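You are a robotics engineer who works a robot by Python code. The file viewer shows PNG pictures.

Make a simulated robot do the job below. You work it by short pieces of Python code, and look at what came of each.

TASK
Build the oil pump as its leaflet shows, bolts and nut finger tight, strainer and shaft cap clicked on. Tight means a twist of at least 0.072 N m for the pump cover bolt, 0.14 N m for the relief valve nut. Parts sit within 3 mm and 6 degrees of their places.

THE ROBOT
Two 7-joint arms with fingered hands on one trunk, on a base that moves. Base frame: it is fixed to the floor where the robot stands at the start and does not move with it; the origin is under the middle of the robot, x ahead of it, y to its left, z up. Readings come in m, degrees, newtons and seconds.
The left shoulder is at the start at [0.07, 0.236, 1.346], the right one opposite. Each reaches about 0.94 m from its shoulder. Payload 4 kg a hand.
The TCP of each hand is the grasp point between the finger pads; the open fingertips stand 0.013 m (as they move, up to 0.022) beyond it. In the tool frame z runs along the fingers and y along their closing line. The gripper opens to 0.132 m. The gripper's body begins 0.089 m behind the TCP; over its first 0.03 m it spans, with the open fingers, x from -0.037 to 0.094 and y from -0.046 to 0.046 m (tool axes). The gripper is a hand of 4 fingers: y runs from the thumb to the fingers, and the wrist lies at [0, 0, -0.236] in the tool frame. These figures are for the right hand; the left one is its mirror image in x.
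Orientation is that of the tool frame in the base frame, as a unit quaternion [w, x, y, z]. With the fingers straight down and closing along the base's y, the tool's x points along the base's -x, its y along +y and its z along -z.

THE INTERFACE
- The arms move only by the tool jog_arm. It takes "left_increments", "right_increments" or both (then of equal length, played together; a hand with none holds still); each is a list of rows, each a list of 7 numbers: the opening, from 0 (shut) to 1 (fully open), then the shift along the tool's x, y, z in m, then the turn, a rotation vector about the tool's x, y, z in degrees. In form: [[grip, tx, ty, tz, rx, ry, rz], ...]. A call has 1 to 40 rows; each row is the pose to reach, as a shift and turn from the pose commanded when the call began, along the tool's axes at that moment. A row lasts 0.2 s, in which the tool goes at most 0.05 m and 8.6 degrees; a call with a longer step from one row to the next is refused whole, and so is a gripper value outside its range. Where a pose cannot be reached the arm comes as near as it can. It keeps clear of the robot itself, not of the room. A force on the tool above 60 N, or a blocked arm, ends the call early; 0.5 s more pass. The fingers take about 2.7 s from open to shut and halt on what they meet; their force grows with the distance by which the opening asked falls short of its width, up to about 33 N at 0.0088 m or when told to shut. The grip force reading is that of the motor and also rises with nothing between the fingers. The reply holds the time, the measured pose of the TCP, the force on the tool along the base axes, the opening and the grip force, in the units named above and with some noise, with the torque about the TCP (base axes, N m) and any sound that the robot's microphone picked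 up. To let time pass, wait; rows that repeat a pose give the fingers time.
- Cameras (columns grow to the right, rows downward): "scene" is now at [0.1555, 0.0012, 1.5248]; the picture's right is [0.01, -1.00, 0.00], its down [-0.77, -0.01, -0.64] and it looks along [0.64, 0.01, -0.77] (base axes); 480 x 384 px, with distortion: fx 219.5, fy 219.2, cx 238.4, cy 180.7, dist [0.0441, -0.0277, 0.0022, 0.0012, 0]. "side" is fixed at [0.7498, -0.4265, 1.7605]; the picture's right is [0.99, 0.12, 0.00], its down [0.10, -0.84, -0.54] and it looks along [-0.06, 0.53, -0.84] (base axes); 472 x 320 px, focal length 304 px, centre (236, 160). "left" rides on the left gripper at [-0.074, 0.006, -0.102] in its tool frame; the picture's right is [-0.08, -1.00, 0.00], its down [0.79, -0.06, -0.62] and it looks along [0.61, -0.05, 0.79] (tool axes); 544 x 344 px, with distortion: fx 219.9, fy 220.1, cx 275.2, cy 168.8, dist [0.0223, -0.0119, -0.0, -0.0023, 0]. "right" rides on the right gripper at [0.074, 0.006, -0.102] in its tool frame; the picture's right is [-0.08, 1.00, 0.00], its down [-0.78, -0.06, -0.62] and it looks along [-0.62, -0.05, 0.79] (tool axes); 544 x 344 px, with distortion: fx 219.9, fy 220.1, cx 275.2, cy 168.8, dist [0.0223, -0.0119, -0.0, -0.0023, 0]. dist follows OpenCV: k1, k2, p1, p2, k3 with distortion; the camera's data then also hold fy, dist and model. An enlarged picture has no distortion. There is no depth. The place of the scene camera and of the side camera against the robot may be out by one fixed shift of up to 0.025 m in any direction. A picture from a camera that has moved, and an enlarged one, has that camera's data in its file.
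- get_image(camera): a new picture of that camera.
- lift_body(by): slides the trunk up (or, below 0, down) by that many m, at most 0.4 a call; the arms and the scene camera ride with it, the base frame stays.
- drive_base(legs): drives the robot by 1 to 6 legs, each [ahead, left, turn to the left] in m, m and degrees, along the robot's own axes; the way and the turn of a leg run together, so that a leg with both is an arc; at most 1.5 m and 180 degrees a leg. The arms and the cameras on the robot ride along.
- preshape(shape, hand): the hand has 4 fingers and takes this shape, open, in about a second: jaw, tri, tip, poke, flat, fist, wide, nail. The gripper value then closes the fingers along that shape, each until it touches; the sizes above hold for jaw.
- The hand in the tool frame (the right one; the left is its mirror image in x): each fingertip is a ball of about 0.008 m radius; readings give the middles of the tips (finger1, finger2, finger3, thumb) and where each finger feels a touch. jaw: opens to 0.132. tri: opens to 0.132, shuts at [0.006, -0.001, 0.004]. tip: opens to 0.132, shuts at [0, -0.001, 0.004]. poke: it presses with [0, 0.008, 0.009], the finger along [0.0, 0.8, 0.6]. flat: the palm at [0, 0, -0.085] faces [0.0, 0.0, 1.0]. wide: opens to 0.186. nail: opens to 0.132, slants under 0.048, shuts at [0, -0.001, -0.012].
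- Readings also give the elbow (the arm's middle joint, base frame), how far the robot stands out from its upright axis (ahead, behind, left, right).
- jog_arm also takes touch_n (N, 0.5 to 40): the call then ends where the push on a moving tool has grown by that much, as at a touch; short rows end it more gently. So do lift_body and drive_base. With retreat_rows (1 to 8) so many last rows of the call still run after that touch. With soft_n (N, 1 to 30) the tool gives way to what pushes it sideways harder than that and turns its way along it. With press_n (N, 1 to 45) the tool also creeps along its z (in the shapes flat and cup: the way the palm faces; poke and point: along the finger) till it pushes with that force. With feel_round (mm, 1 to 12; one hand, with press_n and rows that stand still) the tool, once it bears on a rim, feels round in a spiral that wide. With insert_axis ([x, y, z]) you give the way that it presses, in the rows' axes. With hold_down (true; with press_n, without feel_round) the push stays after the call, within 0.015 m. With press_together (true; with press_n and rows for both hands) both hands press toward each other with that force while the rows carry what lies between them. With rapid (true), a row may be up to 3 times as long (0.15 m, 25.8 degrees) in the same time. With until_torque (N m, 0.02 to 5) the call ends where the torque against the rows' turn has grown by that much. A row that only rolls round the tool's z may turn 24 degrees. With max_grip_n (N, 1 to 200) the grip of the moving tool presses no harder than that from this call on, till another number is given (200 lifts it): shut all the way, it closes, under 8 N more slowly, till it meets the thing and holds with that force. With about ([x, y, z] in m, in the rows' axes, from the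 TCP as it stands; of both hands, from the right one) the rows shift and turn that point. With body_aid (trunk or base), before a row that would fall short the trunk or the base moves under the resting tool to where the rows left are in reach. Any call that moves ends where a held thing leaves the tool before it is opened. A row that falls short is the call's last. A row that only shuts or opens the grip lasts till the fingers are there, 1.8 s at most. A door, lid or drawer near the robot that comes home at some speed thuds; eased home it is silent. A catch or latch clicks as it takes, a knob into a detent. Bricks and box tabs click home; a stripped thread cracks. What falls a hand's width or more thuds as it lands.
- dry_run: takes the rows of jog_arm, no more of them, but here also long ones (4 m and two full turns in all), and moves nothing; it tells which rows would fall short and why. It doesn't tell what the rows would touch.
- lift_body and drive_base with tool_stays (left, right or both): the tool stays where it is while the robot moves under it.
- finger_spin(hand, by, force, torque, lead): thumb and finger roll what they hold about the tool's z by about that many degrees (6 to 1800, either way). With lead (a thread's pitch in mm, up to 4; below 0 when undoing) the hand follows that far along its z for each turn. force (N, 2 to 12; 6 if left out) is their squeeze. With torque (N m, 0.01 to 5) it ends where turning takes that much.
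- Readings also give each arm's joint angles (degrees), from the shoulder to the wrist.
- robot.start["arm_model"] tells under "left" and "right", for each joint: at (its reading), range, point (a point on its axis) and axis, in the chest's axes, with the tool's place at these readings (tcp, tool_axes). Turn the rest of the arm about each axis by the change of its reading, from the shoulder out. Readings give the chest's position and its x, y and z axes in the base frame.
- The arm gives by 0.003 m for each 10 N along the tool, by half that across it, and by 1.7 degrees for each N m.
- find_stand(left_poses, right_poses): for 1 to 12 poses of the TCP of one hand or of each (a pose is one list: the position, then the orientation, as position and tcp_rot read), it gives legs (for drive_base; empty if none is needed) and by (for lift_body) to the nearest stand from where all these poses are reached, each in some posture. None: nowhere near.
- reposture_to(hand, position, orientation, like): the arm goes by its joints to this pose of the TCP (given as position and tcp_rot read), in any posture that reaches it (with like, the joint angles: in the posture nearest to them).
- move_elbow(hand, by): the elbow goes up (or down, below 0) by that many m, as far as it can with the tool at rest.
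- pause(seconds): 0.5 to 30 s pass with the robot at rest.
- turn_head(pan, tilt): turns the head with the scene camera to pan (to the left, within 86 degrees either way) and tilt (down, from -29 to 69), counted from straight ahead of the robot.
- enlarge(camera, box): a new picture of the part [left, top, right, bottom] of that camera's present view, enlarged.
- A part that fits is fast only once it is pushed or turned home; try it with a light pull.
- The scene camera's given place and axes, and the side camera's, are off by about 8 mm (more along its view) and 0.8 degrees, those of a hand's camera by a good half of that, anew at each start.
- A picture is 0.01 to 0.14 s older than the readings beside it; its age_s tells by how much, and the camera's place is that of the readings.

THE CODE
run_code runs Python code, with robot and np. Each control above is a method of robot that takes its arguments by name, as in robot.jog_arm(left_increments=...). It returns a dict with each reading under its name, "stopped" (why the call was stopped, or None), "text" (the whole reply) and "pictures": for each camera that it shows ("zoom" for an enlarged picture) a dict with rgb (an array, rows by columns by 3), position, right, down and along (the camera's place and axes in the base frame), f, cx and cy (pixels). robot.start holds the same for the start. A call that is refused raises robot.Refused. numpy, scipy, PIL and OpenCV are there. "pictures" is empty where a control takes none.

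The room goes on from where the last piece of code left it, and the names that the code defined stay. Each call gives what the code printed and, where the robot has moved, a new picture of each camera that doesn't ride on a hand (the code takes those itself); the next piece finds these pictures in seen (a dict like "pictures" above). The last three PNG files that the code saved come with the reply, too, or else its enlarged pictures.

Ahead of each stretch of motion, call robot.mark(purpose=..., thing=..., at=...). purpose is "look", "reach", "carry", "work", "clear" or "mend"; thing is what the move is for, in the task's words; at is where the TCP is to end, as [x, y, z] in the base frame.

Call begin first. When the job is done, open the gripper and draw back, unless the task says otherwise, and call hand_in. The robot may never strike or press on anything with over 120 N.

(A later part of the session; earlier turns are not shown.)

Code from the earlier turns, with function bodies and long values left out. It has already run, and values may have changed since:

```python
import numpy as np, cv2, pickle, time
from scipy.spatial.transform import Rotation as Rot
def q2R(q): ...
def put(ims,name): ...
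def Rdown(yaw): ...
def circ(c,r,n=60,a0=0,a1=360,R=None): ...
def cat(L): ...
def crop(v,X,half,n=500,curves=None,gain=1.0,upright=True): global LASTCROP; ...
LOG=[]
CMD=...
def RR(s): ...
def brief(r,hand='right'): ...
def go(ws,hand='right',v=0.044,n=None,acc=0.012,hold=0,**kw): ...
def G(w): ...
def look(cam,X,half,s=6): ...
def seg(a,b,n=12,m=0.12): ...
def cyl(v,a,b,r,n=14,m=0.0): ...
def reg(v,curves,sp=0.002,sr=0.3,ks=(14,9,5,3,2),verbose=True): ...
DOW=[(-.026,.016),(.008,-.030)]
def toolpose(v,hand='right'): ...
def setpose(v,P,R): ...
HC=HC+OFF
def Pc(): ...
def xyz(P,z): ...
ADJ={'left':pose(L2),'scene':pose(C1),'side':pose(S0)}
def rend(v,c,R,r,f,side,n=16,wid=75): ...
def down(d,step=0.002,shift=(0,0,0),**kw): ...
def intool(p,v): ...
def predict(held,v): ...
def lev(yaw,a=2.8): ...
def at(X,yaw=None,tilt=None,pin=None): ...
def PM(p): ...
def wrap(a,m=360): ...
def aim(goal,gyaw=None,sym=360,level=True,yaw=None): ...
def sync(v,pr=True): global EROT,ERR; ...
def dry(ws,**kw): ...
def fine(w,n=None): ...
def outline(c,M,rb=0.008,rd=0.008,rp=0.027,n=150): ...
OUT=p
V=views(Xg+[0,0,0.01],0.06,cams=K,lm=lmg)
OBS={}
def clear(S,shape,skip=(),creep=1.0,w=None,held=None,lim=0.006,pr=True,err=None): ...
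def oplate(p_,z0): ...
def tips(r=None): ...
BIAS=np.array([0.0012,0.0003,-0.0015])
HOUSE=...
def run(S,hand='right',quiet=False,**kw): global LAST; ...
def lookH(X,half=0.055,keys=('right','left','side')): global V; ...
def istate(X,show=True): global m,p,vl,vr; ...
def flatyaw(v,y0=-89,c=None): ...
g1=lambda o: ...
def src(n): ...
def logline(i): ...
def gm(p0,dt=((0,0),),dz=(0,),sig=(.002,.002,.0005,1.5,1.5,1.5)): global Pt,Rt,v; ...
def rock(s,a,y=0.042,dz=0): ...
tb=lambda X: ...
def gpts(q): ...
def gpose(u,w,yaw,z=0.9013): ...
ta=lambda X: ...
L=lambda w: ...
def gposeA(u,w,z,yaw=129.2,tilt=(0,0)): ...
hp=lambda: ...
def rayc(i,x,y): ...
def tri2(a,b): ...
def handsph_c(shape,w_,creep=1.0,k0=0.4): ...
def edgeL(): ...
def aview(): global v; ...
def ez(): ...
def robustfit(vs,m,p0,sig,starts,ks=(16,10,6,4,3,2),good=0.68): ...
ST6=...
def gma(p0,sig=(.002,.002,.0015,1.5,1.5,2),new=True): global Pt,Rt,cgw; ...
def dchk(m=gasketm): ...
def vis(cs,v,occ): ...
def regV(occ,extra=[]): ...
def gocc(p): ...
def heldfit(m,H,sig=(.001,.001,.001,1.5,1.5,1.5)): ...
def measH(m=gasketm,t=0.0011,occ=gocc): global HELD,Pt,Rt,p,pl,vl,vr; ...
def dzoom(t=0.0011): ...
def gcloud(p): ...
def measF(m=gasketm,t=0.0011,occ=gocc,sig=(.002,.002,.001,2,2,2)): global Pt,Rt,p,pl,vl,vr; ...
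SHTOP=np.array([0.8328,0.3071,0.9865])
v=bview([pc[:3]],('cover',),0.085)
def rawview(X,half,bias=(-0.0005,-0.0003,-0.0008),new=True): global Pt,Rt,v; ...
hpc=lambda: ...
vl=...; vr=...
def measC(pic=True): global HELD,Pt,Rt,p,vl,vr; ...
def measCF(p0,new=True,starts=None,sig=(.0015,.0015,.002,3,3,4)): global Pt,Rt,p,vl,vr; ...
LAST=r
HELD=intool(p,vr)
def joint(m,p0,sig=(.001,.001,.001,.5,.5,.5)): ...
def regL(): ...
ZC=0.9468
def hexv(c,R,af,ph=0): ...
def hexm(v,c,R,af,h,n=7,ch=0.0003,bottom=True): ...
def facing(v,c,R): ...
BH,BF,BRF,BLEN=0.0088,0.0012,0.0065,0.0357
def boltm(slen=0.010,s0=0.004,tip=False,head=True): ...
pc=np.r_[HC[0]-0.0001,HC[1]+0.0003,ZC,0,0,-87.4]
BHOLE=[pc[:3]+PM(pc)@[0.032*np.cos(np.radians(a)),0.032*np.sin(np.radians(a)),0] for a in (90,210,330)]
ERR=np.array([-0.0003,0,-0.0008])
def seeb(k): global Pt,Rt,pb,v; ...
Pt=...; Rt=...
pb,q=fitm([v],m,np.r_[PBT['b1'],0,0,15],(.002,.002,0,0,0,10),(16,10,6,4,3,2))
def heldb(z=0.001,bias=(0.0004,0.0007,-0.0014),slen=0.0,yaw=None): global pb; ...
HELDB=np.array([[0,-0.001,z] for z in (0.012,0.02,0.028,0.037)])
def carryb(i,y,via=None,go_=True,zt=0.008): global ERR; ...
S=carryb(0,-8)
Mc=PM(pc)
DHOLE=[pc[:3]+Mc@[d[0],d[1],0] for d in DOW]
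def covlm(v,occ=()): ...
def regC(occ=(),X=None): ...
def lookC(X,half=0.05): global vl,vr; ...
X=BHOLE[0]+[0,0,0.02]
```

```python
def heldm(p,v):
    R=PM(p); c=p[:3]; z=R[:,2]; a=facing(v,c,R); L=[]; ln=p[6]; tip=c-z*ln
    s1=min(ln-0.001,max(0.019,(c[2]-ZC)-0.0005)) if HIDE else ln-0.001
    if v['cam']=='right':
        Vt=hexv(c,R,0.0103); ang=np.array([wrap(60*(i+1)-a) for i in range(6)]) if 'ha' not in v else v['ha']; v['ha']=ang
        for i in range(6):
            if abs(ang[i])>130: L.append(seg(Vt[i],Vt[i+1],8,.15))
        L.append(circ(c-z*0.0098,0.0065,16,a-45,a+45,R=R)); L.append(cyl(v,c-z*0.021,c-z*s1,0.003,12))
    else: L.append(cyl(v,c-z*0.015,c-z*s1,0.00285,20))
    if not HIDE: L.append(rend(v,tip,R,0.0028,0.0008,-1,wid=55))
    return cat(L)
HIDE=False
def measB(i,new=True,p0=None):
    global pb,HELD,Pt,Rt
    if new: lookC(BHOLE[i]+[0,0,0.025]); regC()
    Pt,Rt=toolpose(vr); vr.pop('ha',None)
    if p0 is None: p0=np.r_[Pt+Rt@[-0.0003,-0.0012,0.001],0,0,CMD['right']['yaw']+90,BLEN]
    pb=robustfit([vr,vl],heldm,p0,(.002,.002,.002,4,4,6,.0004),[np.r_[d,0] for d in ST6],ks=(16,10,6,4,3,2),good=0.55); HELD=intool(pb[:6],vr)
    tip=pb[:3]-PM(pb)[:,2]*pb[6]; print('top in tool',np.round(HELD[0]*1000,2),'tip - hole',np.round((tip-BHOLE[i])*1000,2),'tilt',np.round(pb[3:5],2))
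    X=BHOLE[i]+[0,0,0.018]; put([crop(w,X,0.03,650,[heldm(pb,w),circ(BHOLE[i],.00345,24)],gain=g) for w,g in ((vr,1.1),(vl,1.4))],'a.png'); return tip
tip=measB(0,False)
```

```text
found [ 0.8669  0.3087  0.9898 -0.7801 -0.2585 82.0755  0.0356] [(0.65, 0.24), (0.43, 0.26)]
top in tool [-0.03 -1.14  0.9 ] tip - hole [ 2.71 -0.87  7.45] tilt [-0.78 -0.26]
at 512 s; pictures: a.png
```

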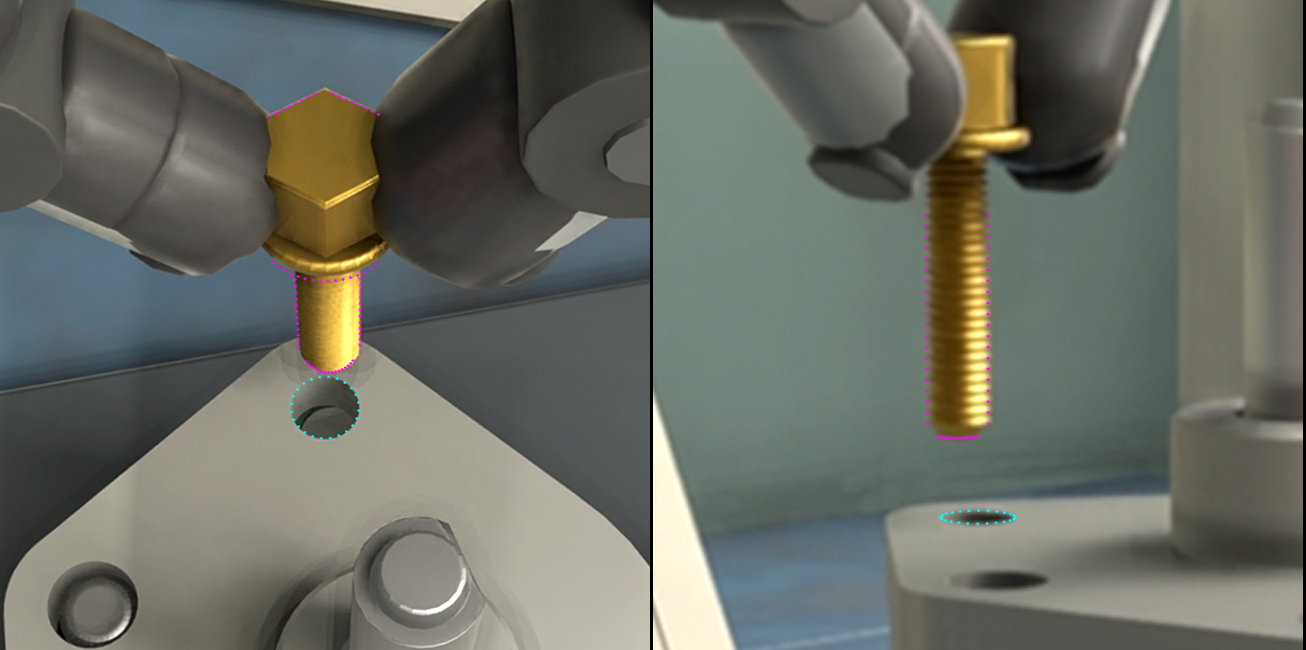

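```python
def stepB(i,h,gain=0.85,level=True):
    s=CMD['right']; tip=pb[:3]-PM(pb)[:,2]*pb[6]; w=aim(BHOLE[i]+[0,0,pb[6]+h],level=level)
    e=BHOLE[i]-tip; w['P'][:2]-=(1-gain)*e[:2]; return fine(w)
r=stepB(0,0.0015); brief(r)
tip=measB(0,p0=np.r_[BHOLE[0]+[0,0,BLEN+0.0015],0,0,pb[5],pb[6]])
```

```text
t514.9 right pos [0.8596 0.3106 0.9865] d [-1.5  0.1 -0.3] yaw -7.8 tilt [3.3 0. ] F [-0.2, -0.5, -0.4] T [0.02, -0.01, 0.0] w 0.0078 gf 7.9 q [ 100   -1 -115   62  -68   22   74]  
   | right_touch: [-, [-0.0004, 0.0039, 0.0061], -, [-0.0002, -0.0066, 0.0045]]
   | right joints allow a turn about the tool's z of: [110.0, -270.0]
reg [(0.51, 0.29)] [(0.76, 0.23)] ERR [ 0.9 -0.9 -2.3] vs reading [ 2.4 -1.  -2. ]
found [ 0.8634  0.3083  0.9845  0.4698  3.4425 82.0755  0.0355] [(0.57, 0.22), (0.43, 0.1)]
top in tool [-1.58 -1.03  0.  ] tip - hole [-3.07 -0.42  2.19] tilt [0.47 3.44]
at 515 s; pictures: scene, side, a.png
```

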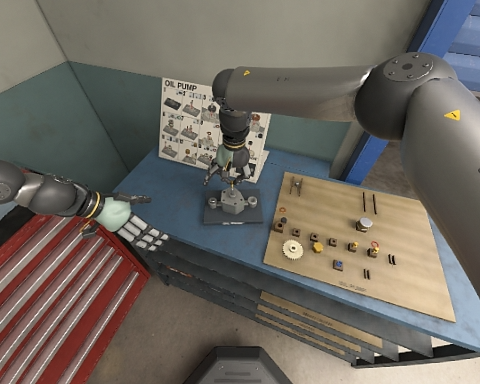

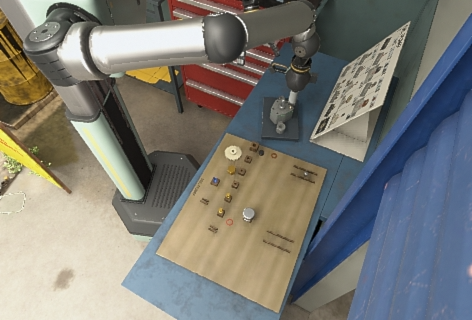

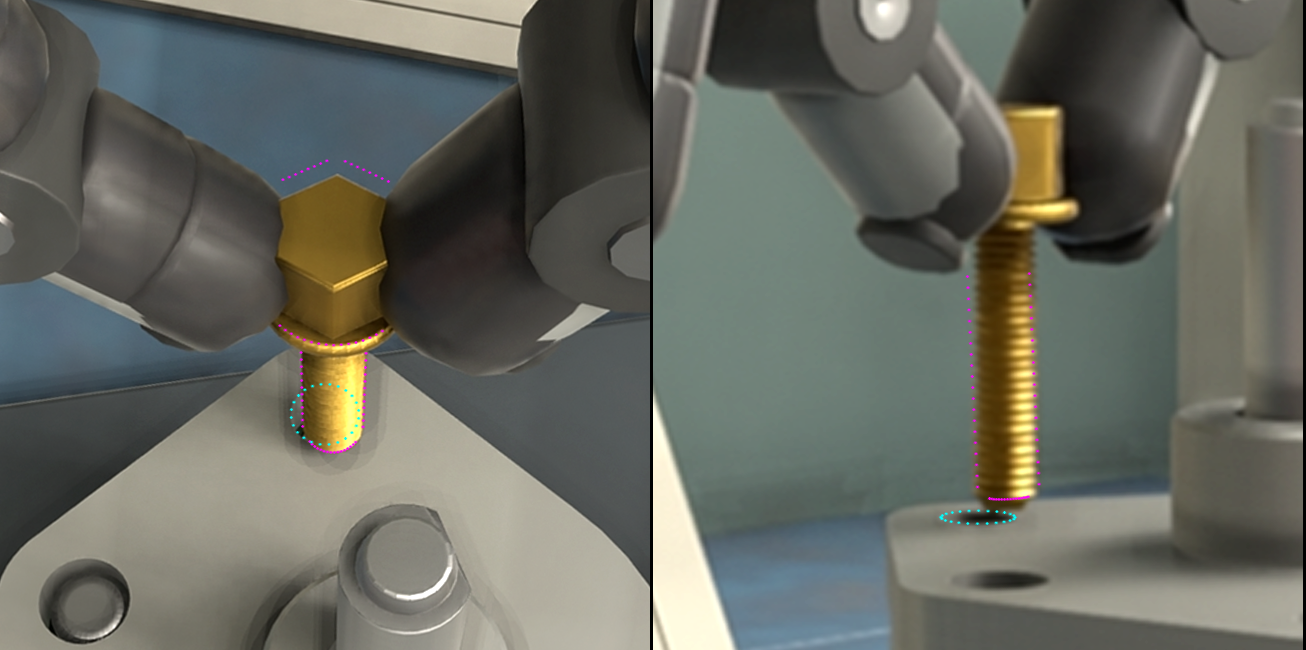

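```python
HB=(np.array([-0.00003,-0.00114,0.0009]),None)
def heldm(p,v):
    R=PM(p); c=p[:3]; z=R[:,2]; a=facing(v,c,R); L=[]; ln=p[6]; tip=c-z*ln
    s1=HIDE if HIDE else ln-0.0015
    if v['cam']=='right':
        Vt=hexv(c,R,0.0103); ang=np.array([wrap(60*(i+1)-a) for i in range(6)]) if 'ha' not in v else v['ha']; v['ha']=ang
        for i in range(6):
            if abs(ang[i])>130: L.append(seg(Vt[i],Vt[i+1],10,.15))
        L.append(circ(c-z*0.0093,0.0063,16,a-45,a+45,R=R)); L.append(cyl(v,c-z*0.021,c-z*s1,0.003,12))
    else: L.append(cyl(v,c-z*0.015,c-z*s1,0.00275,24))
    if not HIDE: L.append(rend(v,tip,R,0.0028,0.0008,-1,wid=55))
    return cat(L)
tip=measB(0,False,p0=np.r_[Pt+Rt@HB[0],0,0,82,0.0356])
rows=[]
for (h0,c0,r0),(h1,c1,r1) in zip(LOG,LOG[1:]):
    if h0==h1=='right':
        dc=(c1['P']-c0['P'])*1000; 
        if np.linalg.norm(dc[:2])<4.5 and abs(dc[2])<9 and abs(c1['yaw']-c0['yaw'])<3 and c1['P'][1]>0.25 and np.linalg.norm(r1['right_ft_force'])<2 and np.linalg.norm(r0['right_ft_force'])<2 and np.linalg.norm(dc)>0.2 and not r1['stopped']:
            d0=(np.array(r0['right_position'])-c0['P'])*1000; d1=(np.array(r1['right_position'])-c1['P'])*1000
            rows.append(np.r_[dc,d0,d1,r1['time_s']-r0['time_s'],np.linalg.norm(c1['tilt']-c0['tilt'])])
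rows=np.array(rows); print(len(rows)); np.set_printoptions(linewidth=170,suppress=True); print(np.round(rows,1))
for j in range(3):
    A=np.c_[rows[:,j],rows[:,3+j],np.ones(len(rows))]; c=np.linalg.lstsq(A,rows[:,6+j],rcond=None)[0]; print(j,np.round(c,2),np.std(rows[:,6+j]-A@c))
```

```text
found [ 0.8619  0.3085  0.9836  0.1055  0.1121 81.6879  0.0355] [(0.71, 0.2), (0.44, 0.19)]
top in tool [-0.01 -1.13  0.85] tip - hole [-2.57 -0.48  1.36] tilt [0.11 0.11]
47
[[-2.1 -1.  -5.8 -1.  -2.1  1.9 -2.2 -1.9  0.8  1.4  3.9]
 [ 1.1 -0.5 -2.8 -3.2 -0.  -0.  -2.1  1.8  0.8  1.3  2.7]
 [-0.5 -0.9 -0.1 -2.1  1.8  0.8 -2.5 -0.4  0.4  0.6  0. ]
 [-0.5  0.3  0.2 -2.5 -0.4  0.4 -2.1 -0.4  0.3  0.5  0. ]
 [-0.4  0.1  0.1 -2.1 -0.4  0.3 -1.8 -0.5  0.1  0.5  0. ]
 [ 0.   0.   1.1 -1.7 -0.7  1.7 -1.6 -0.7  0.2  1.7  0. ]
 [ 0.9  0.7 -0.  -0.8 -0.1  0.4 -2.7  1.2  0.7  0.7  0. ]
 [ 1.  -0.7 -0.5 -2.7  1.2  0.7 -2.6  0.1 -0.7  0.7  0. ]
 [-1.3  1.8 -0.3  0.3 -0.5 -0.9 -0.3 -0.8 -1.2  0.5  0. ]
 [ 0.1  1.1  0.2 -0.3 -0.8 -1.2 -1.7 -1.4  0.9  0.6  0. ]
 [ 0.5 -0.8 -0.8 -1.7 -1.4  0.9 -2.6 -1.3 -0.1  0.5  0. ]
 [ 0.   0.   2.8 -2.   0.7  4.  -3.2 -0.5  0.2  1.6  0. ]
 [-0.6 -1.3 -4.5 -0.3  0.9 -2.1 -0.9 -1.5 -0.7  1.6  0. ]
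 [ 0.2  0.6 -5.4 -0.9 -1.5 -0.7 -1.5  0.4  0.2  0.8  0. ]
 [ 0.8 -1.1 -0.9 -1.5  0.4  0.2 -1.7 -2.   0.7  0.7  0. ]
 [-0.2  1.1  0.1 -1.7 -2.   0.7 -0.7 -0.4  0.6  0.5  0. ]
 [ 1.8  0.4 -1.4 -4.4 -0.7 -1.5 -3.1  0.5 -1.   1.8  2.1]
 [-0.3 -0.3 -3.4 -3.1  0.5 -1.  -1.8  0.1 -0.5  1.1  0. ]
 [-1.2 -0.7 -1.2 -1.8  0.1 -0.5 -3.  -1.1  0.2  1.3  0. ]
 [ 0.6  0.5 -0.6 -3.  -1.1  0.2 -3.6 -1.5  0.9  0.7  0. ]
 [ 0.4  0.5 -0.2 -3.6 -1.5  0.9 -3.   0.5  0.   0.7  0. ]
 [ 0.   0.  -6.  -3.   0.5  0.  -3.6 -1.1  1.   1.5  0. ]
 [-3.3 -1.1 -7.7  0.8  0.1  1.1 -0.  -0.7 -0.4  1.7  0.8]
 [ 0.4 -0.  -3.1 -0.  -0.7 -0.4 -1.5 -2.   0.5  1.3  0. ]
 [ 0.7  0.7 -0.2 -1.5 -2.   0.5 -1.   0.2  0.1  1.   0. ]
 [ 0.1 -0.5 -1.3 -1.   0.2  0.1  0.6 -0.6 -2.1  0.8  0. ]
 [ 0.4  0.1 -1.3 -0.7 -0.6 -1.7 -0.2  0.4 -2.1  1.5  0. ]
 [-0.2 -0.2  2.  -0.2  0.4 -2.1 -1.9  0.3 -2.4  1.3  0. ]
 [ 1.2 -0.6  0.1 -1.9  0.3 -2.4  0.5  1.2 -1.2  1.4  5.5]
 [-1.2 -0.4 -0.1  0.5  1.2 -1.2  1.2  0.1 -0.8  1.5  0. ]
 [ 0.8  1.4  7.4  1.2  0.1 -0.8  0.2 -1.1 -0.2  2.1 10.8]
 [-0.4  1.9  1.2  0.2 -1.1 -0.2  0.2  0.4  0.3  1.4  3.3]
 [ 0.2 -0.3 -0.8  0.2  0.4  0.3 -0.6  1.6 -0.7  0.9  0. ]
 [ 0.2  0.  -4.  -0.6  1.6 -0.7  0.1  1.3 -2.7  1.5  1.6]
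 [ 1.2  0.3 -0.3  0.1  1.3 -2.7 -2.8 -1.6 -1.9  2.8  9.6]
 [-1.2 -0.1 -2.8  1.7 -0.3 -0.7  0.8  1.9  0.5  1.5  2.4]
 [ 0.2 -0.3 -1.9  0.8  1.9  0.5  0.7  1.5 -0.9  1.   0. ]
 [ 1.8  1.1 -6.4 -2.9 -1.3  0.6 -1.5 -0.4 -0.7  1.4  0. ]
 [-0.1  0.5 -2.8 -1.5 -0.4 -0.7 -1.2 -1.8  0.9  1.1  0. ]
 [ 1.   0.3 -4.3 -0.5  0.   1.2  0.   0.2  1.8  1.9  0.3]
 [-0.2  0.6 -1.8  0.   0.2  1.8 -0.4  0.   1.3  0.9  0.3]
 [ 0.  -0.2 -1.8 -0.4  0.   1.3 -0.4  1.9  1.4  1.4  0. ]
 [ 0.1 -0.9  0.  -0.4  1.9  1.4 -0.  -1.1  0.4  1.   0. ]
 [ 1.2 -1.3  0.  -0.2  1.3  2.8 -1.9 -0.1  0.   1.4  0. ]
 [ 0.9 -2.2  0.  -1.9 -0.1  0.   0.5  0.  -0.1  1.5  0. ]
 [-0.3 -0.4 -3.9 -0.8  2.6  0.5 -2.6  0.2  0.3  2.8  5.3]
 [-2.1  0.2 -5.9  1.9  1.  -1.5 -1.5  0.1 -0.3  2.7  0.8]]
0 [ 0.15  0.6  -0.66] 1.033062439694477
1 [ 0.16  0.21 -0.19] 1.0365115171571038
2 [-0.04  0.38 -0.2 ] 0.8563339042812445
at 515 s; pictures: a.png
```

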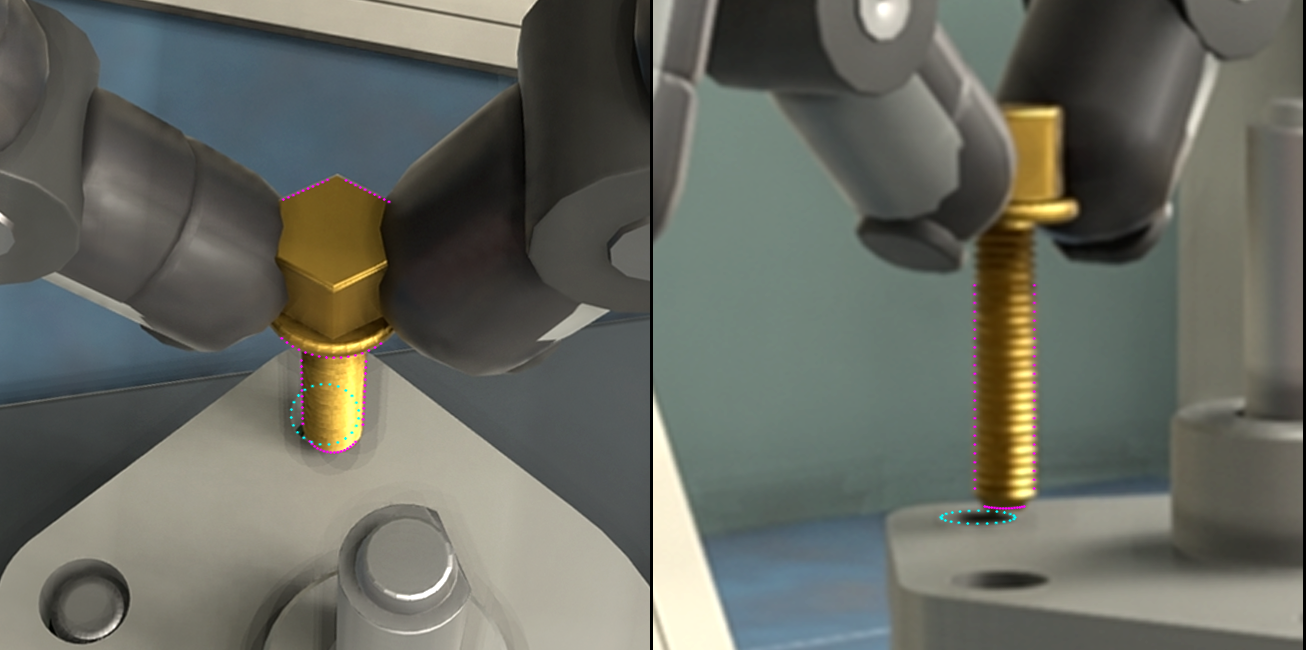

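```python
def nudge(d,n=1):
    s=CMD['right']; return run([dict(s,P=s['P']+np.asarray(d,float)*(i+1)/n) for i in range(n)],quiet=True)
def remB(i):
    lookC(BHOLE[i]+[0,0,0.025]); regC(); p0=np.r_[predict(HELD,vr),pb[6]]; return measB(i,False,p0)
r=nudge([0.0021,0.0004,0],2); brief(r); tip=remB(0)
```

```text
t515.4 right pos [0.8628 0.3099 0.9861] d [-0.4 -1.  -0.7] yaw -7.8 tilt [3.3 0. ] F [-0.7, 0.1, 0.8] T [0.0, 0.02, -0.02] w 0.0078 gf 8.2 q [ 100   -1 -116   62  -68   22   73]  
   | right_touch: [-, [0.0007, 0.0043, 0.0055], -, [0.0, -0.0067, 0.0051]]
   | right joints allow a turn about the tool's z of: [110.0, -270.0]
reg [(0.52, 0.34)] [(0.75, 0.23)] ERR [ 1.  -2.1 -1.9] vs reading [ 1.4 -1.1 -1.2]
found [ 0.8641  0.3077  0.9839  0.203   0.2234 81.814   0.0355] [(0.74, 0.16), (0.48, 0.23)]
top in tool [-0.07 -1.16  0.96] tip - hole [-0.4 -1.2  1.6] tilt [0.2  0.22]
at 515 s; pictures: scene, side, a.png
```

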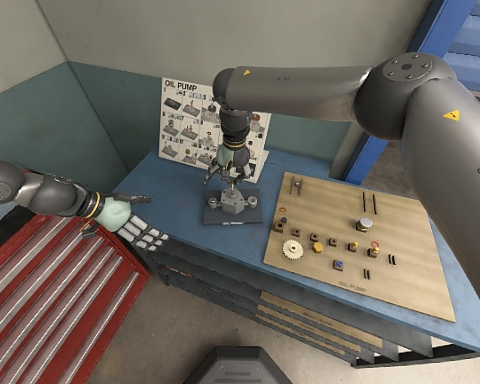

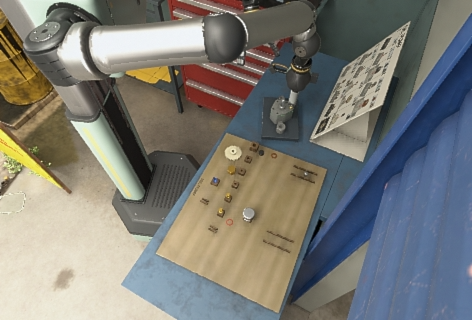

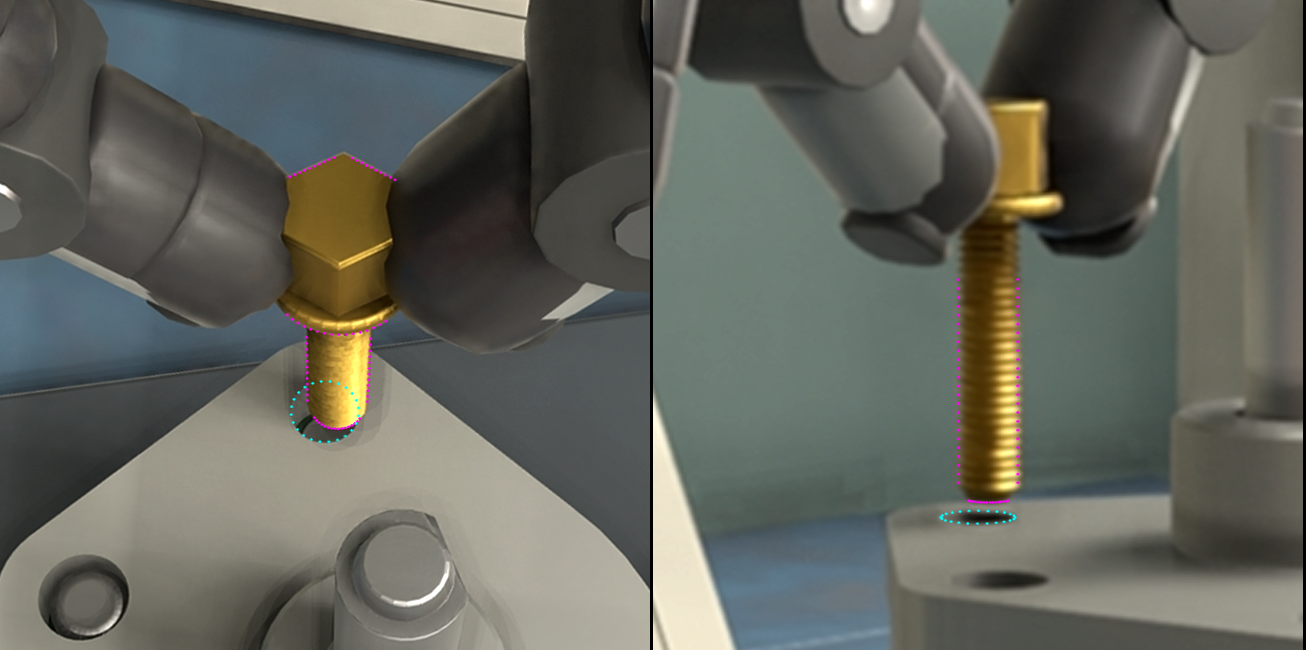

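```python
s=CMD['right']; d=np.array([0.0002,0.0008,0])
S=[dict(s,P=s['P']+d-[0,0,z]) for z in (0.0003,0.002,0.004,0.006)]
r=run(S,touch_n=2.5); HIDE=0.029; tip=remB(0)
```

```text
t516.5 right pos [0.864  0.3114 0.9812] d [ 0.6 -0.3  0.4] yaw -7.8 tilt [3.3 0. ] F [0.6, 0.3, -0.4] T [0.0, -0.02, -0.03] w 0.0064 gf 8.2 q [  99   -1 -116   61  -68   22   73]  
   | right_touch: [-, [-0.0004, 0.0037, 0.0039], -, [0.0001, -0.0054, 0.0022]]
   | right joints allow a turn about the tool's z of: [110.0, -270.0]
reg [(0.5, 0.37)] [(0.74, 0.3)] ERR [ 1.2 -1.7 -1.8] vs reading [ 0.6 -1.4 -2.2]
found [ 0.8651  0.309   0.9772 -0.7113  1.6293 82.6142  0.0355] [(0.52, 0.17), (0.65, 0.47)]
top in tool [-0.64 -1.05  1.79] tip - hole [-0.27 -0.49 -5.12] tilt [-0.71  1.63]
at 517 s; pictures: scene, side, a.png
```

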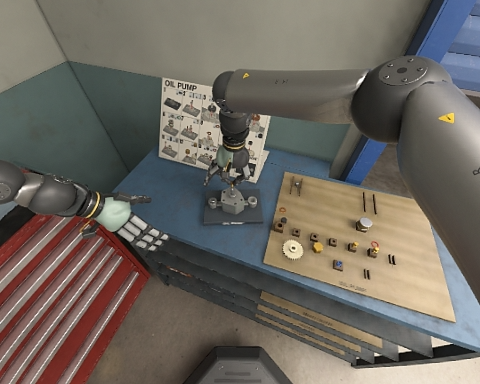

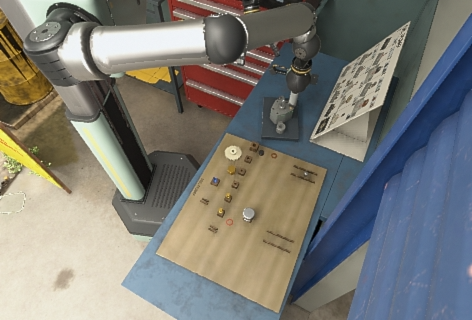

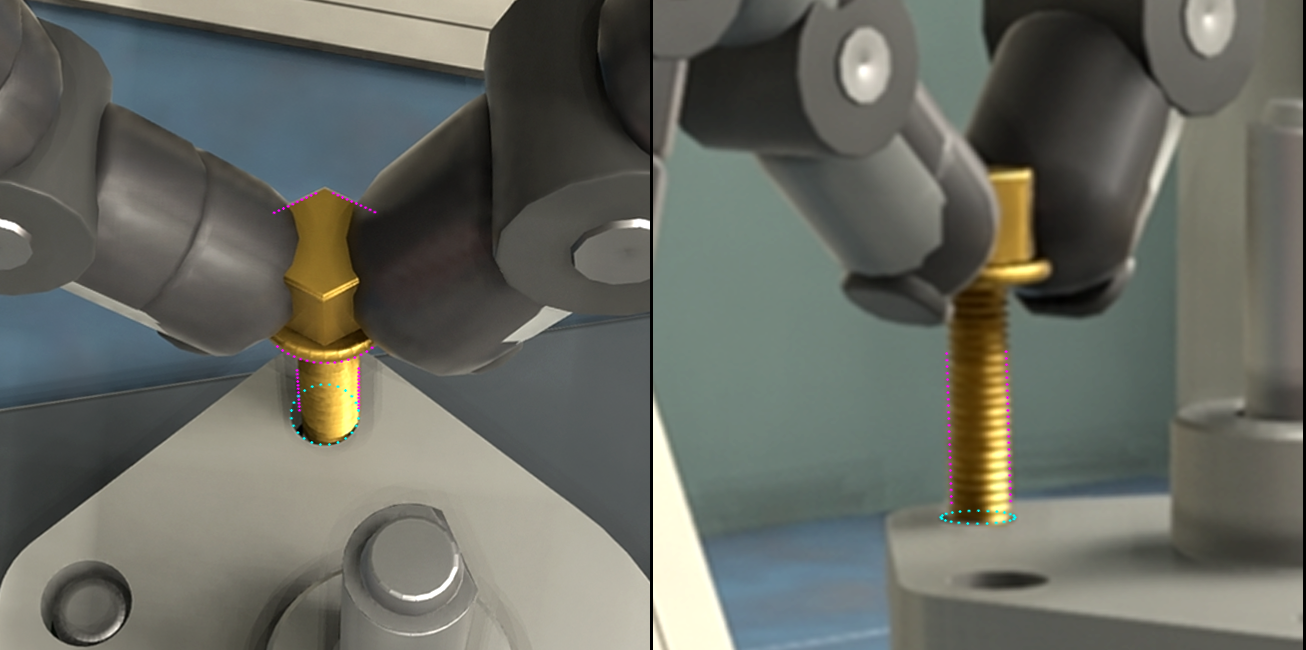

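```python
r=down(0.020,step=0.003,shift=(-0.0003,0.0002,0),touch_n=2.5); tips()
lookC(BHOLE[0]+[0,0,0.015]); regC()
X=BHOLE[0]+[0,0,0.008]; print(toolpose(vr)[0])
put([crop(vr,X,0.03,650,[circ(BHOLE[0],.00345,24)],gain=1.1),crop(vl,X,0.03,650,[circ(BHOLE[0],.00345,24),circ(BHOLE[0]+[0,0,.0138],.0058,24)],gain=1.4)],'a.png')
```

```text
t518.4 right pos [0.8635 0.3118 0.9726] d [ 0.4 -0.1  0.1] yaw -7.8 tilt [3.3 0. ] F [0.1, -0.2, 0.5] T [-0.02, 0.03, -0.01] w 0.0023 gf 8.4 q [ 100   -2 -118   61  -65   24   74] STOP: stopped in row 7 (right hand): the force on the tool changed by as much as was asked; the commanded pose now lies on the row's line, as far along as the tool got
   | right joints allow a turn about the tool's z of: [110.0, -270.0]
   | stopped in row 7 (right hand): the force on the tool changed by as much as was asked; the commanded pose now lies on the row's line, as far along as the tool got
tips [[78.1, 3.4], [3.3, 2.8], [77.5, 4.1], [-8.0, 1.9]]
reg [(0.48, 0.37)] [(0.67, 0.25)] ERR [ 1.6  0.1 -1.3] vs reading [ 1.2  0.1 -1.6]
[0.8647 0.3119 0.971 ]
at 518 s; pictures: scene, side, a.png
```

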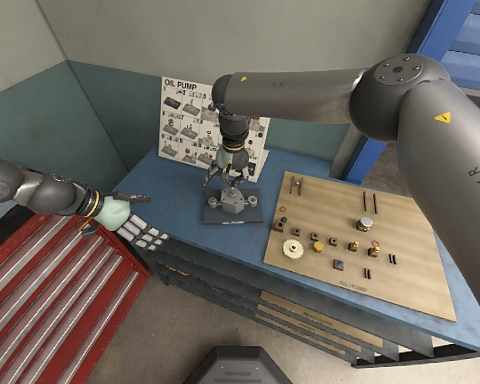

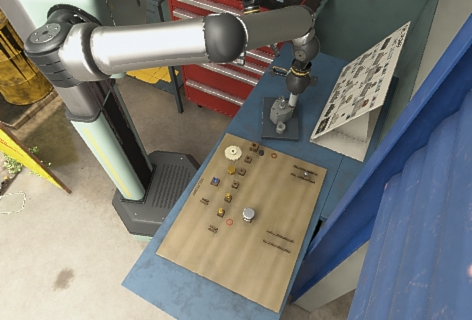

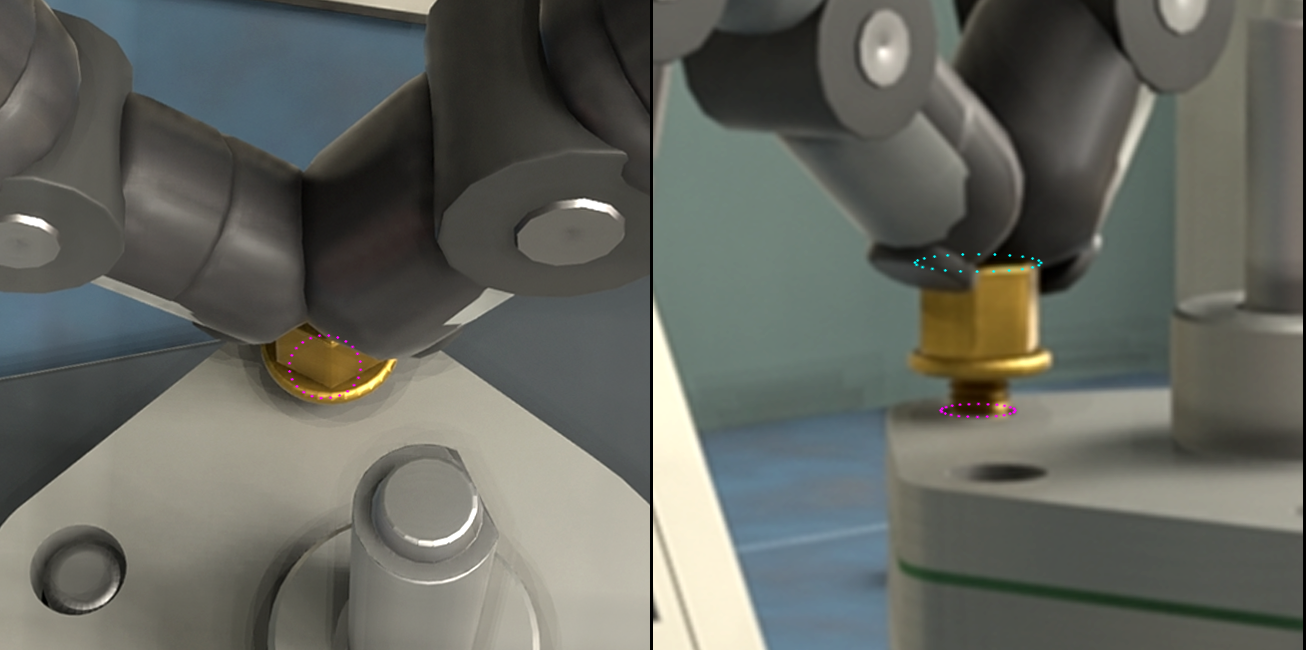

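```python
ERR=np.array([0.0014,-0.0006,-0.0015]); s=CMD['right']; t=lev(s['yaw'])
Pg=at(BHOLE[0]+[0,0,0.0136],s['yaw'],t,np.array([0,-0.0009,0.0007]))
robot.mark(purpose='reach',thing='pump cover bolt 1',at=list(map(float,Pg)))
s1=dict(s,g=G(0.018)); S=[s1]+[dict(s1,P=s['P']+(Pg-s['P'])*np.array([min(1,2*f),min(1,2*f),f]),tilt=t) for f in (0.2,0.6,0.9,1)]
r=run(S,max_grip_n=200,touch_n=4); tips()
def seeH(i,h=0.0136,yaw=None,new=True,gain=1.1):
    """bolt standing in hole i: height, hex yaw, place in the tool"""
    global ph,Pt,Rt
    if new: lookC(BHOLE[i]+[0,0,0.012],0.045); regC()
    Pt,Rt=toolpose(vr); X=BHOLE[i]+[0,0,0.008]
    print('head top in tool',np.round((BHOLE[i]+[0,0,h]-Pt)@Rt*1000,2))
    cs=[circ(BHOLE[i],.00345,24),circ(BHOLE[i]+[0,0,h],.0058,24),circ(BHOLE[i]+[0,0,h-0.0093],.0065,24)]
    put([crop(vr,X,0.022,650,cs,gain=gain),crop(vl,X,0.022,650,cs,gain=1.5)],'a.png')
seeH(0)
```

```text
t520.3 right pos [0.8626 0.3101 0.9631] d [-0.5 -0.4  0.5] yaw -7.9 tilt [ 2.6 -0.4] F [-0.1, -0.5, -0.2] T [0.01, -0.01, 0.01] w 0.018 gf 0.0 q [  99   -2 -119   61  -65   22   75]  
   | right joints allow a turn about the tool's z of: [110.0, -270.0]
tips [[103.1, -13.1], [17.0, 5.7], [102.7, -11.2], [-19.0, 3.4]]
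reg [(0.46, 0.4)] [(0.69, 0.24)] ERR [ 1.1 -1.  -1.7] vs reading [ 1.6 -0.6 -2.2]
head top in tool [-0.25 -0.43  0.52]
at 520 s; pictures: scene, side, a.png
```

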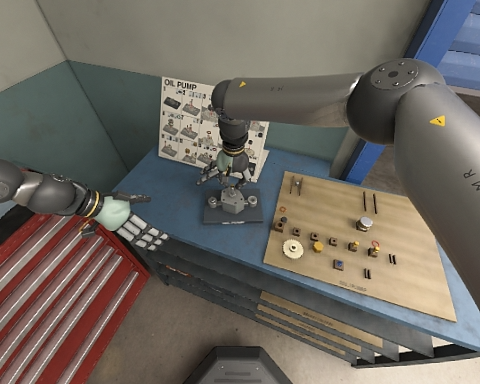

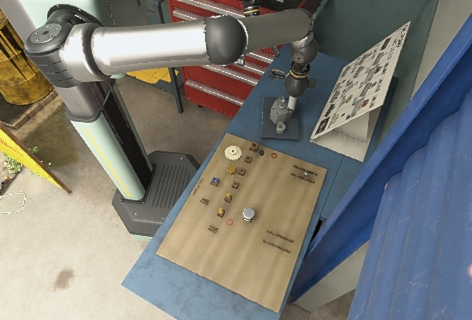

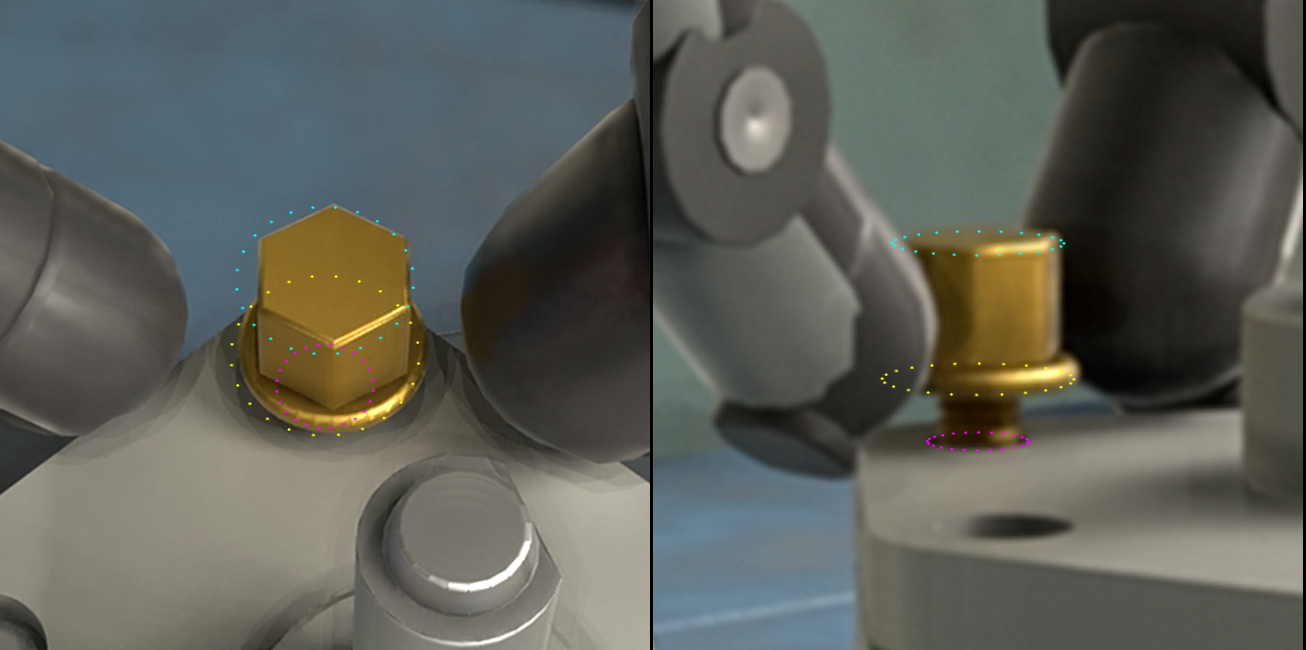

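```python
def spin(by,**kw):
    global LAST
    r=robot.finger_spin(hand='right',by=by,**kw); LAST=r; CMD['right']['g']=G(r['right_grip_width']); LOG.append(('right',dict(CMD['right']),r)); brief(r); return r
robot.mark(purpose='work',thing='pump cover bolt 1',at=list(map(float,np.array(LAST['right_position'])-[0,0,0.002])))
r=spin(360,force=6,torque=0.1,lead=0.6); tips(); seeH(0)
```

```text
t534.8 right pos [0.8668 0.3099 0.9764] d [ 3.7 -0.6 13.8] yaw 82.0 tilt [ 2.8 -0.3] F [0.8, -1.0, 1.9] T [0.03, 0.07, 0.0] w 0.0 gf 6.2 q [ 106   -5 -129   64  -55   31   -8] STOP: the grip shut on nothing
   | left_mean force: [-0.15, -0.09, -0.13]
   | right_mean force: [-1.31, 0.16, 1.76]
   | fingers rolled: 90.0
   | strokes: 2
   | stopped: the grip shut on nothing
tips [[79.0, 3.4], [3.7, 4.9], [86.0, 1.4], [-6.6, 2.4]]
reg [(0.16, 0.72)] [(0.63, 0.32)] ERR [ 4.5  0.1 12.6] vs reading [ 0.8  0.7 -1.2]
head top in tool [ 2.73  2.84 14.74]
at 535 s; pictures: scene, side, a.png
```

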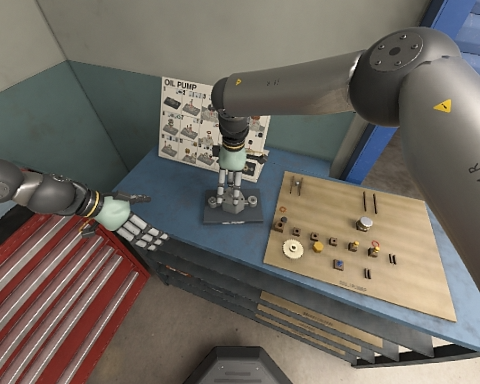

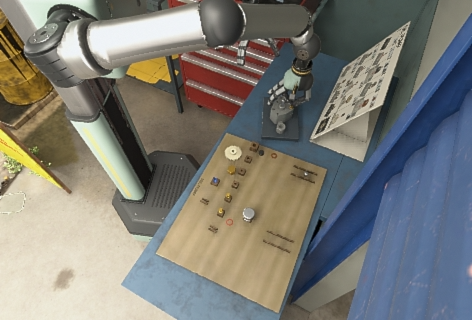

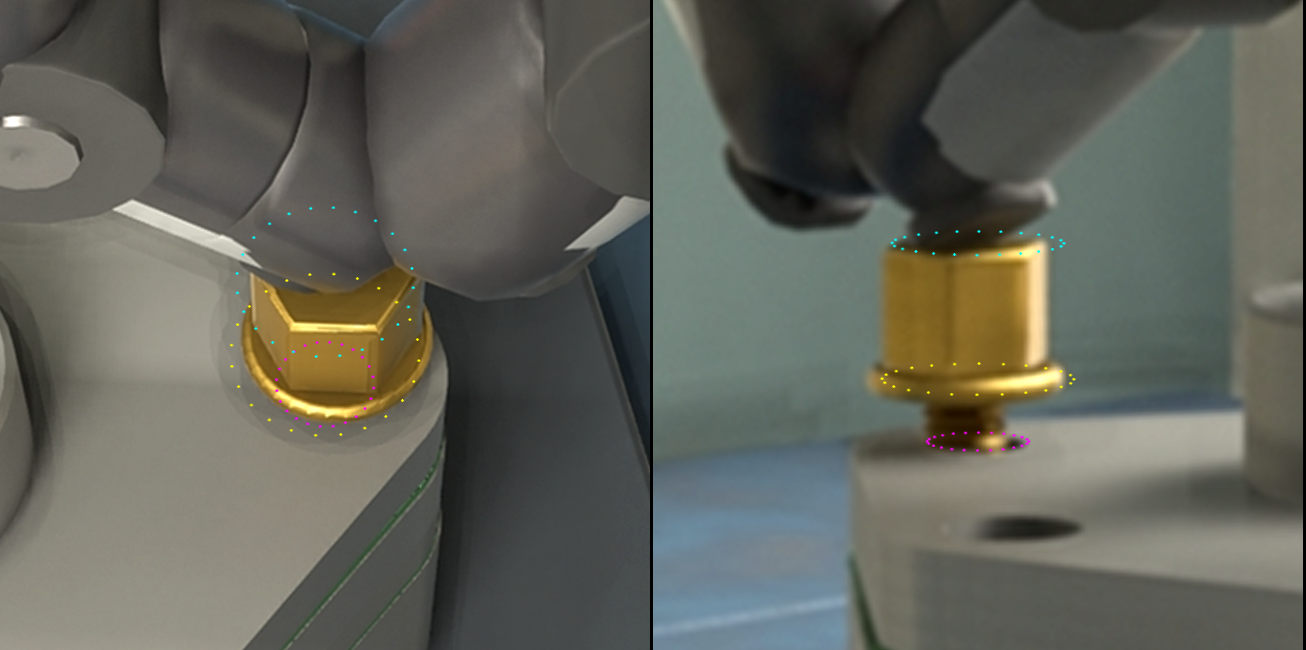

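```python
print(r['text'][-900:])
lookC(xyz(HC,0.975),0.07); regC(); X=xyz(HC,0.975)+[0.012,0,0]
vs=look('side',[X],0.08); setpose(vs,*ADJ['side'])
put([crop(vr,X,0.06,560,gain=1.2),crop(vl,X,0.06,560,[circ(SHTOP,.0031,20)]+covlm(vl),gain=1.5),crop(vs,X,0.06,400,gain=1.3)],'a.png')
```

```text
-115.4, 120.9, -40.3, 4.4, -20.0]
left_elbow: [0.4318, 0.8536, 1.3225]
right_position: [0.8668, 0.3099, 0.9764]
right_tcp_rot: [0.018, -0.656, 0.754, 0.017]
right_ft_force: [0.8, -1.0, 1.9]
right_mean force: [-1.31, 0.16, 1.76]
right_ft_torque: [0.03, 0.07, 0.0]
right_grip_width: 0.0
right_grip_force: 6.2
right_shape: tip
right_fingertips: [[0.0225, 0.079, 0.0034], [0.0004, 0.0037, 0.0049], [-0.0231, 0.086, 0.0014], [-0.0001, -0.0066, 0.0024]]
right_joint angles: [105.5, -4.6, -129.0, 64.4, -55.4, 31.0, -7.9]
right_elbow: [0.6532, 0.1046, 1.3937]
trunk travel left (down, up): [-0.798, 0.142]
robot x, y, heading: [0.2479, 0.288, 0.0]
stands out: [0.678, 0.288, 0.642, 0.298]
chest position: [0.2497, 0.2921, 1.3188]
chest axes: [[1.0, 0.001, -0.0037], [-0.001, 1.0, -0.0017], [0.0037, 0.0017, 1.0]]
head pan, tilt: [0.6, 50.0]
fingers rolled: 90.0
strokes: 2
stopped: the grip shut on nothing
reg [(0.19, 0.84)] [(0.68, 0.31)] ERR [ 4.4  0.3 12.3] vs reading [ 0.7  0.9 -1.4]
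at 535 s; pictures: a.png
```

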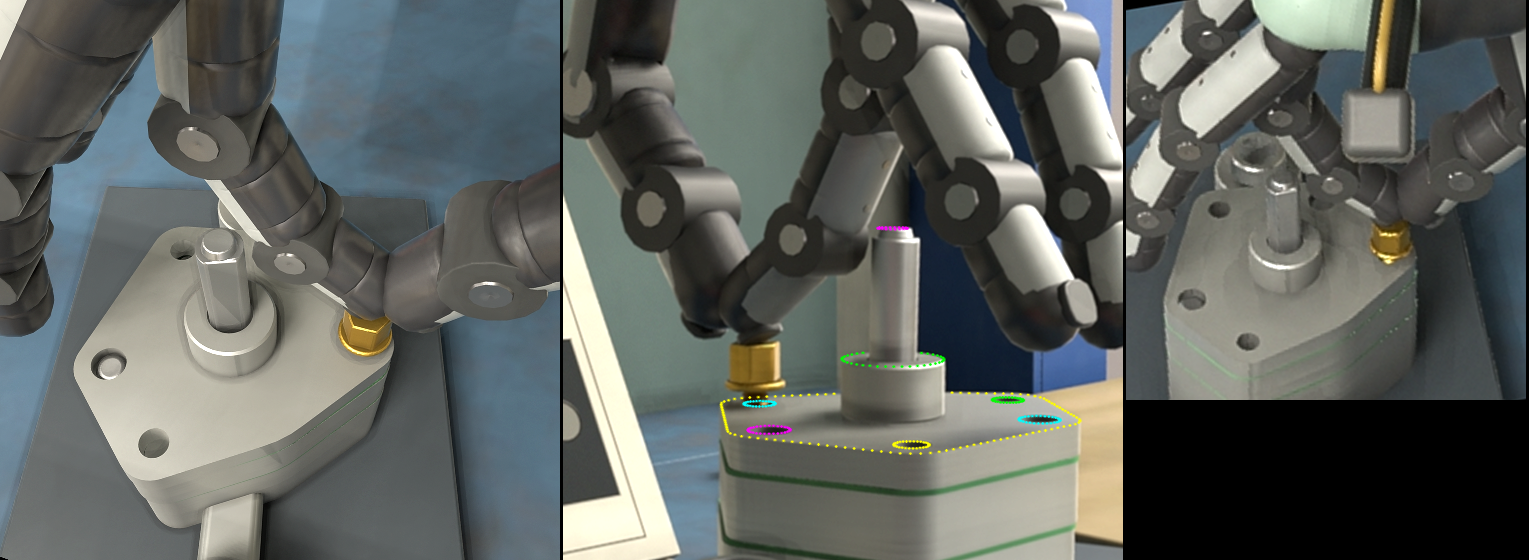

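```python
def resync(d=(0,0,0)):
    r=LAST; R=q2R(r['right_tcp_rot']); y0=CMD['right']['yaw']; yw=float(np.degrees(np.arctan2(-R[1,0],-R[0,0])))
    CMD['right'].update(P=np.array(r['right_position'])+d,yaw=yw,tilt=np.degrees(Rot.from_matrix(R@Rdown(yw).T).as_rotvec()))
resync((0.0003,0.0002,-0.0007)); print(CMD['right']); ERR=np.array([0.0012,-0.0006,-0.0012])
def bstate(i,yaw,zt,g,tl=0): 
    t=lev(yaw,tl); return dict(P=at(xyz(BHOLE[i],zt),yaw,t,np.array([0,-0.001,0])),yaw=yaw,tilt=t,g=G(g))
for y in (62,57,52,47,42,-33,-38,-43,-48,-53):
    o=clear([bstate(0,y,ZC+0.0147,0.017)],'tip',pr=False,lim=0.012); 
    print(y,', '.join('%s/%s %.1f'%(*k,d*1000) for k,(d,i) in sorted(o.items(),key=lambda x:x[1][0])))
# finger widths, seen from the left camera
put([crop(vl,xyz(BHOLE[0],0.985),0.03,700,gain=1.7),crop(vr,xyz(BHOLE[0],0.975)+[-0.012,0,0],0.03,700,gain=1.5)],'a.png')
```

```text
{'P': array([0.8671, 0.3101, 0.9757]), 'yaw': 82.04539826935121, 'tilt': array([ 2.8246, -0.2776,  0.0029]), 'g': 0.0}
62 covr/finger -2.5, shaft/finger 0.8, covr/thumb 3.4, dowels/finger 8.5, midplate/finger 8.8, gask2/thumb 9.6, midplate/thumb 9.9, covr/idle 11.8
57 covr/finger -0.8, shaft/finger 3.3, covr/thumb 3.4, dowels/finger 7.6, midplate/finger 8.8, gask2/thumb 9.5, midplate/thumb 9.9
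52 covr/finger 1.0, covr/thumb 3.5, shaft/finger 5.8, dowels/finger 6.9, midplate/finger 8.8, gask2/thumb 9.5, midplate/thumb 9.9
47 covr/finger 1.1, covr/thumb 3.6, dowels/finger 6.3, shaft/finger 8.1, midplate/finger 8.8, gask2/thumb 9.5, midplate/thumb 10.0
42 covr/finger 1.1, covr/thumb 3.6, dowels/finger 5.9, midplate/finger 8.8, gask2/thumb 9.5, midplate/thumb 10.0, shaft/finger 10.3, gask2/finger 11.5
-33 covr/thumb 0.5, covr/finger 3.8, midplate/thumb 8.2, gask2/thumb 8.3, shaft/thumb 9.2, gask2/finger 10.1, midplate/finger 10.5
-38 covr/thumb 0.5, covr/finger 4.1, shaft/thumb 7.0, midplate/thumb 8.2, gask2/thumb 8.7, gask2/finger 10.3, midplate/finger 10.7
-43 covr/thumb 0.5, covr/finger 4.3, shaft/thumb 4.8, midplate/thumb 8.2, gask2/thumb 9.2, gask2/finger 10.5, midplate/finger 10.9
-48 covr/thumb -0.2, shaft/thumb 2.6, covr/finger 4.5, midplate/thumb 8.2, gask2/thumb 9.8, gask2/finger 10.6, midplate/finger 11.0
-53 covr/thumb -1.6, shaft/thumb 0.3, covr/finger 4.6, midplate/thumb 8.2, gask2/thumb 10.5, gask2/finger 10.7, midplate/finger 11.1
at 535 s; pictures: a.png
```

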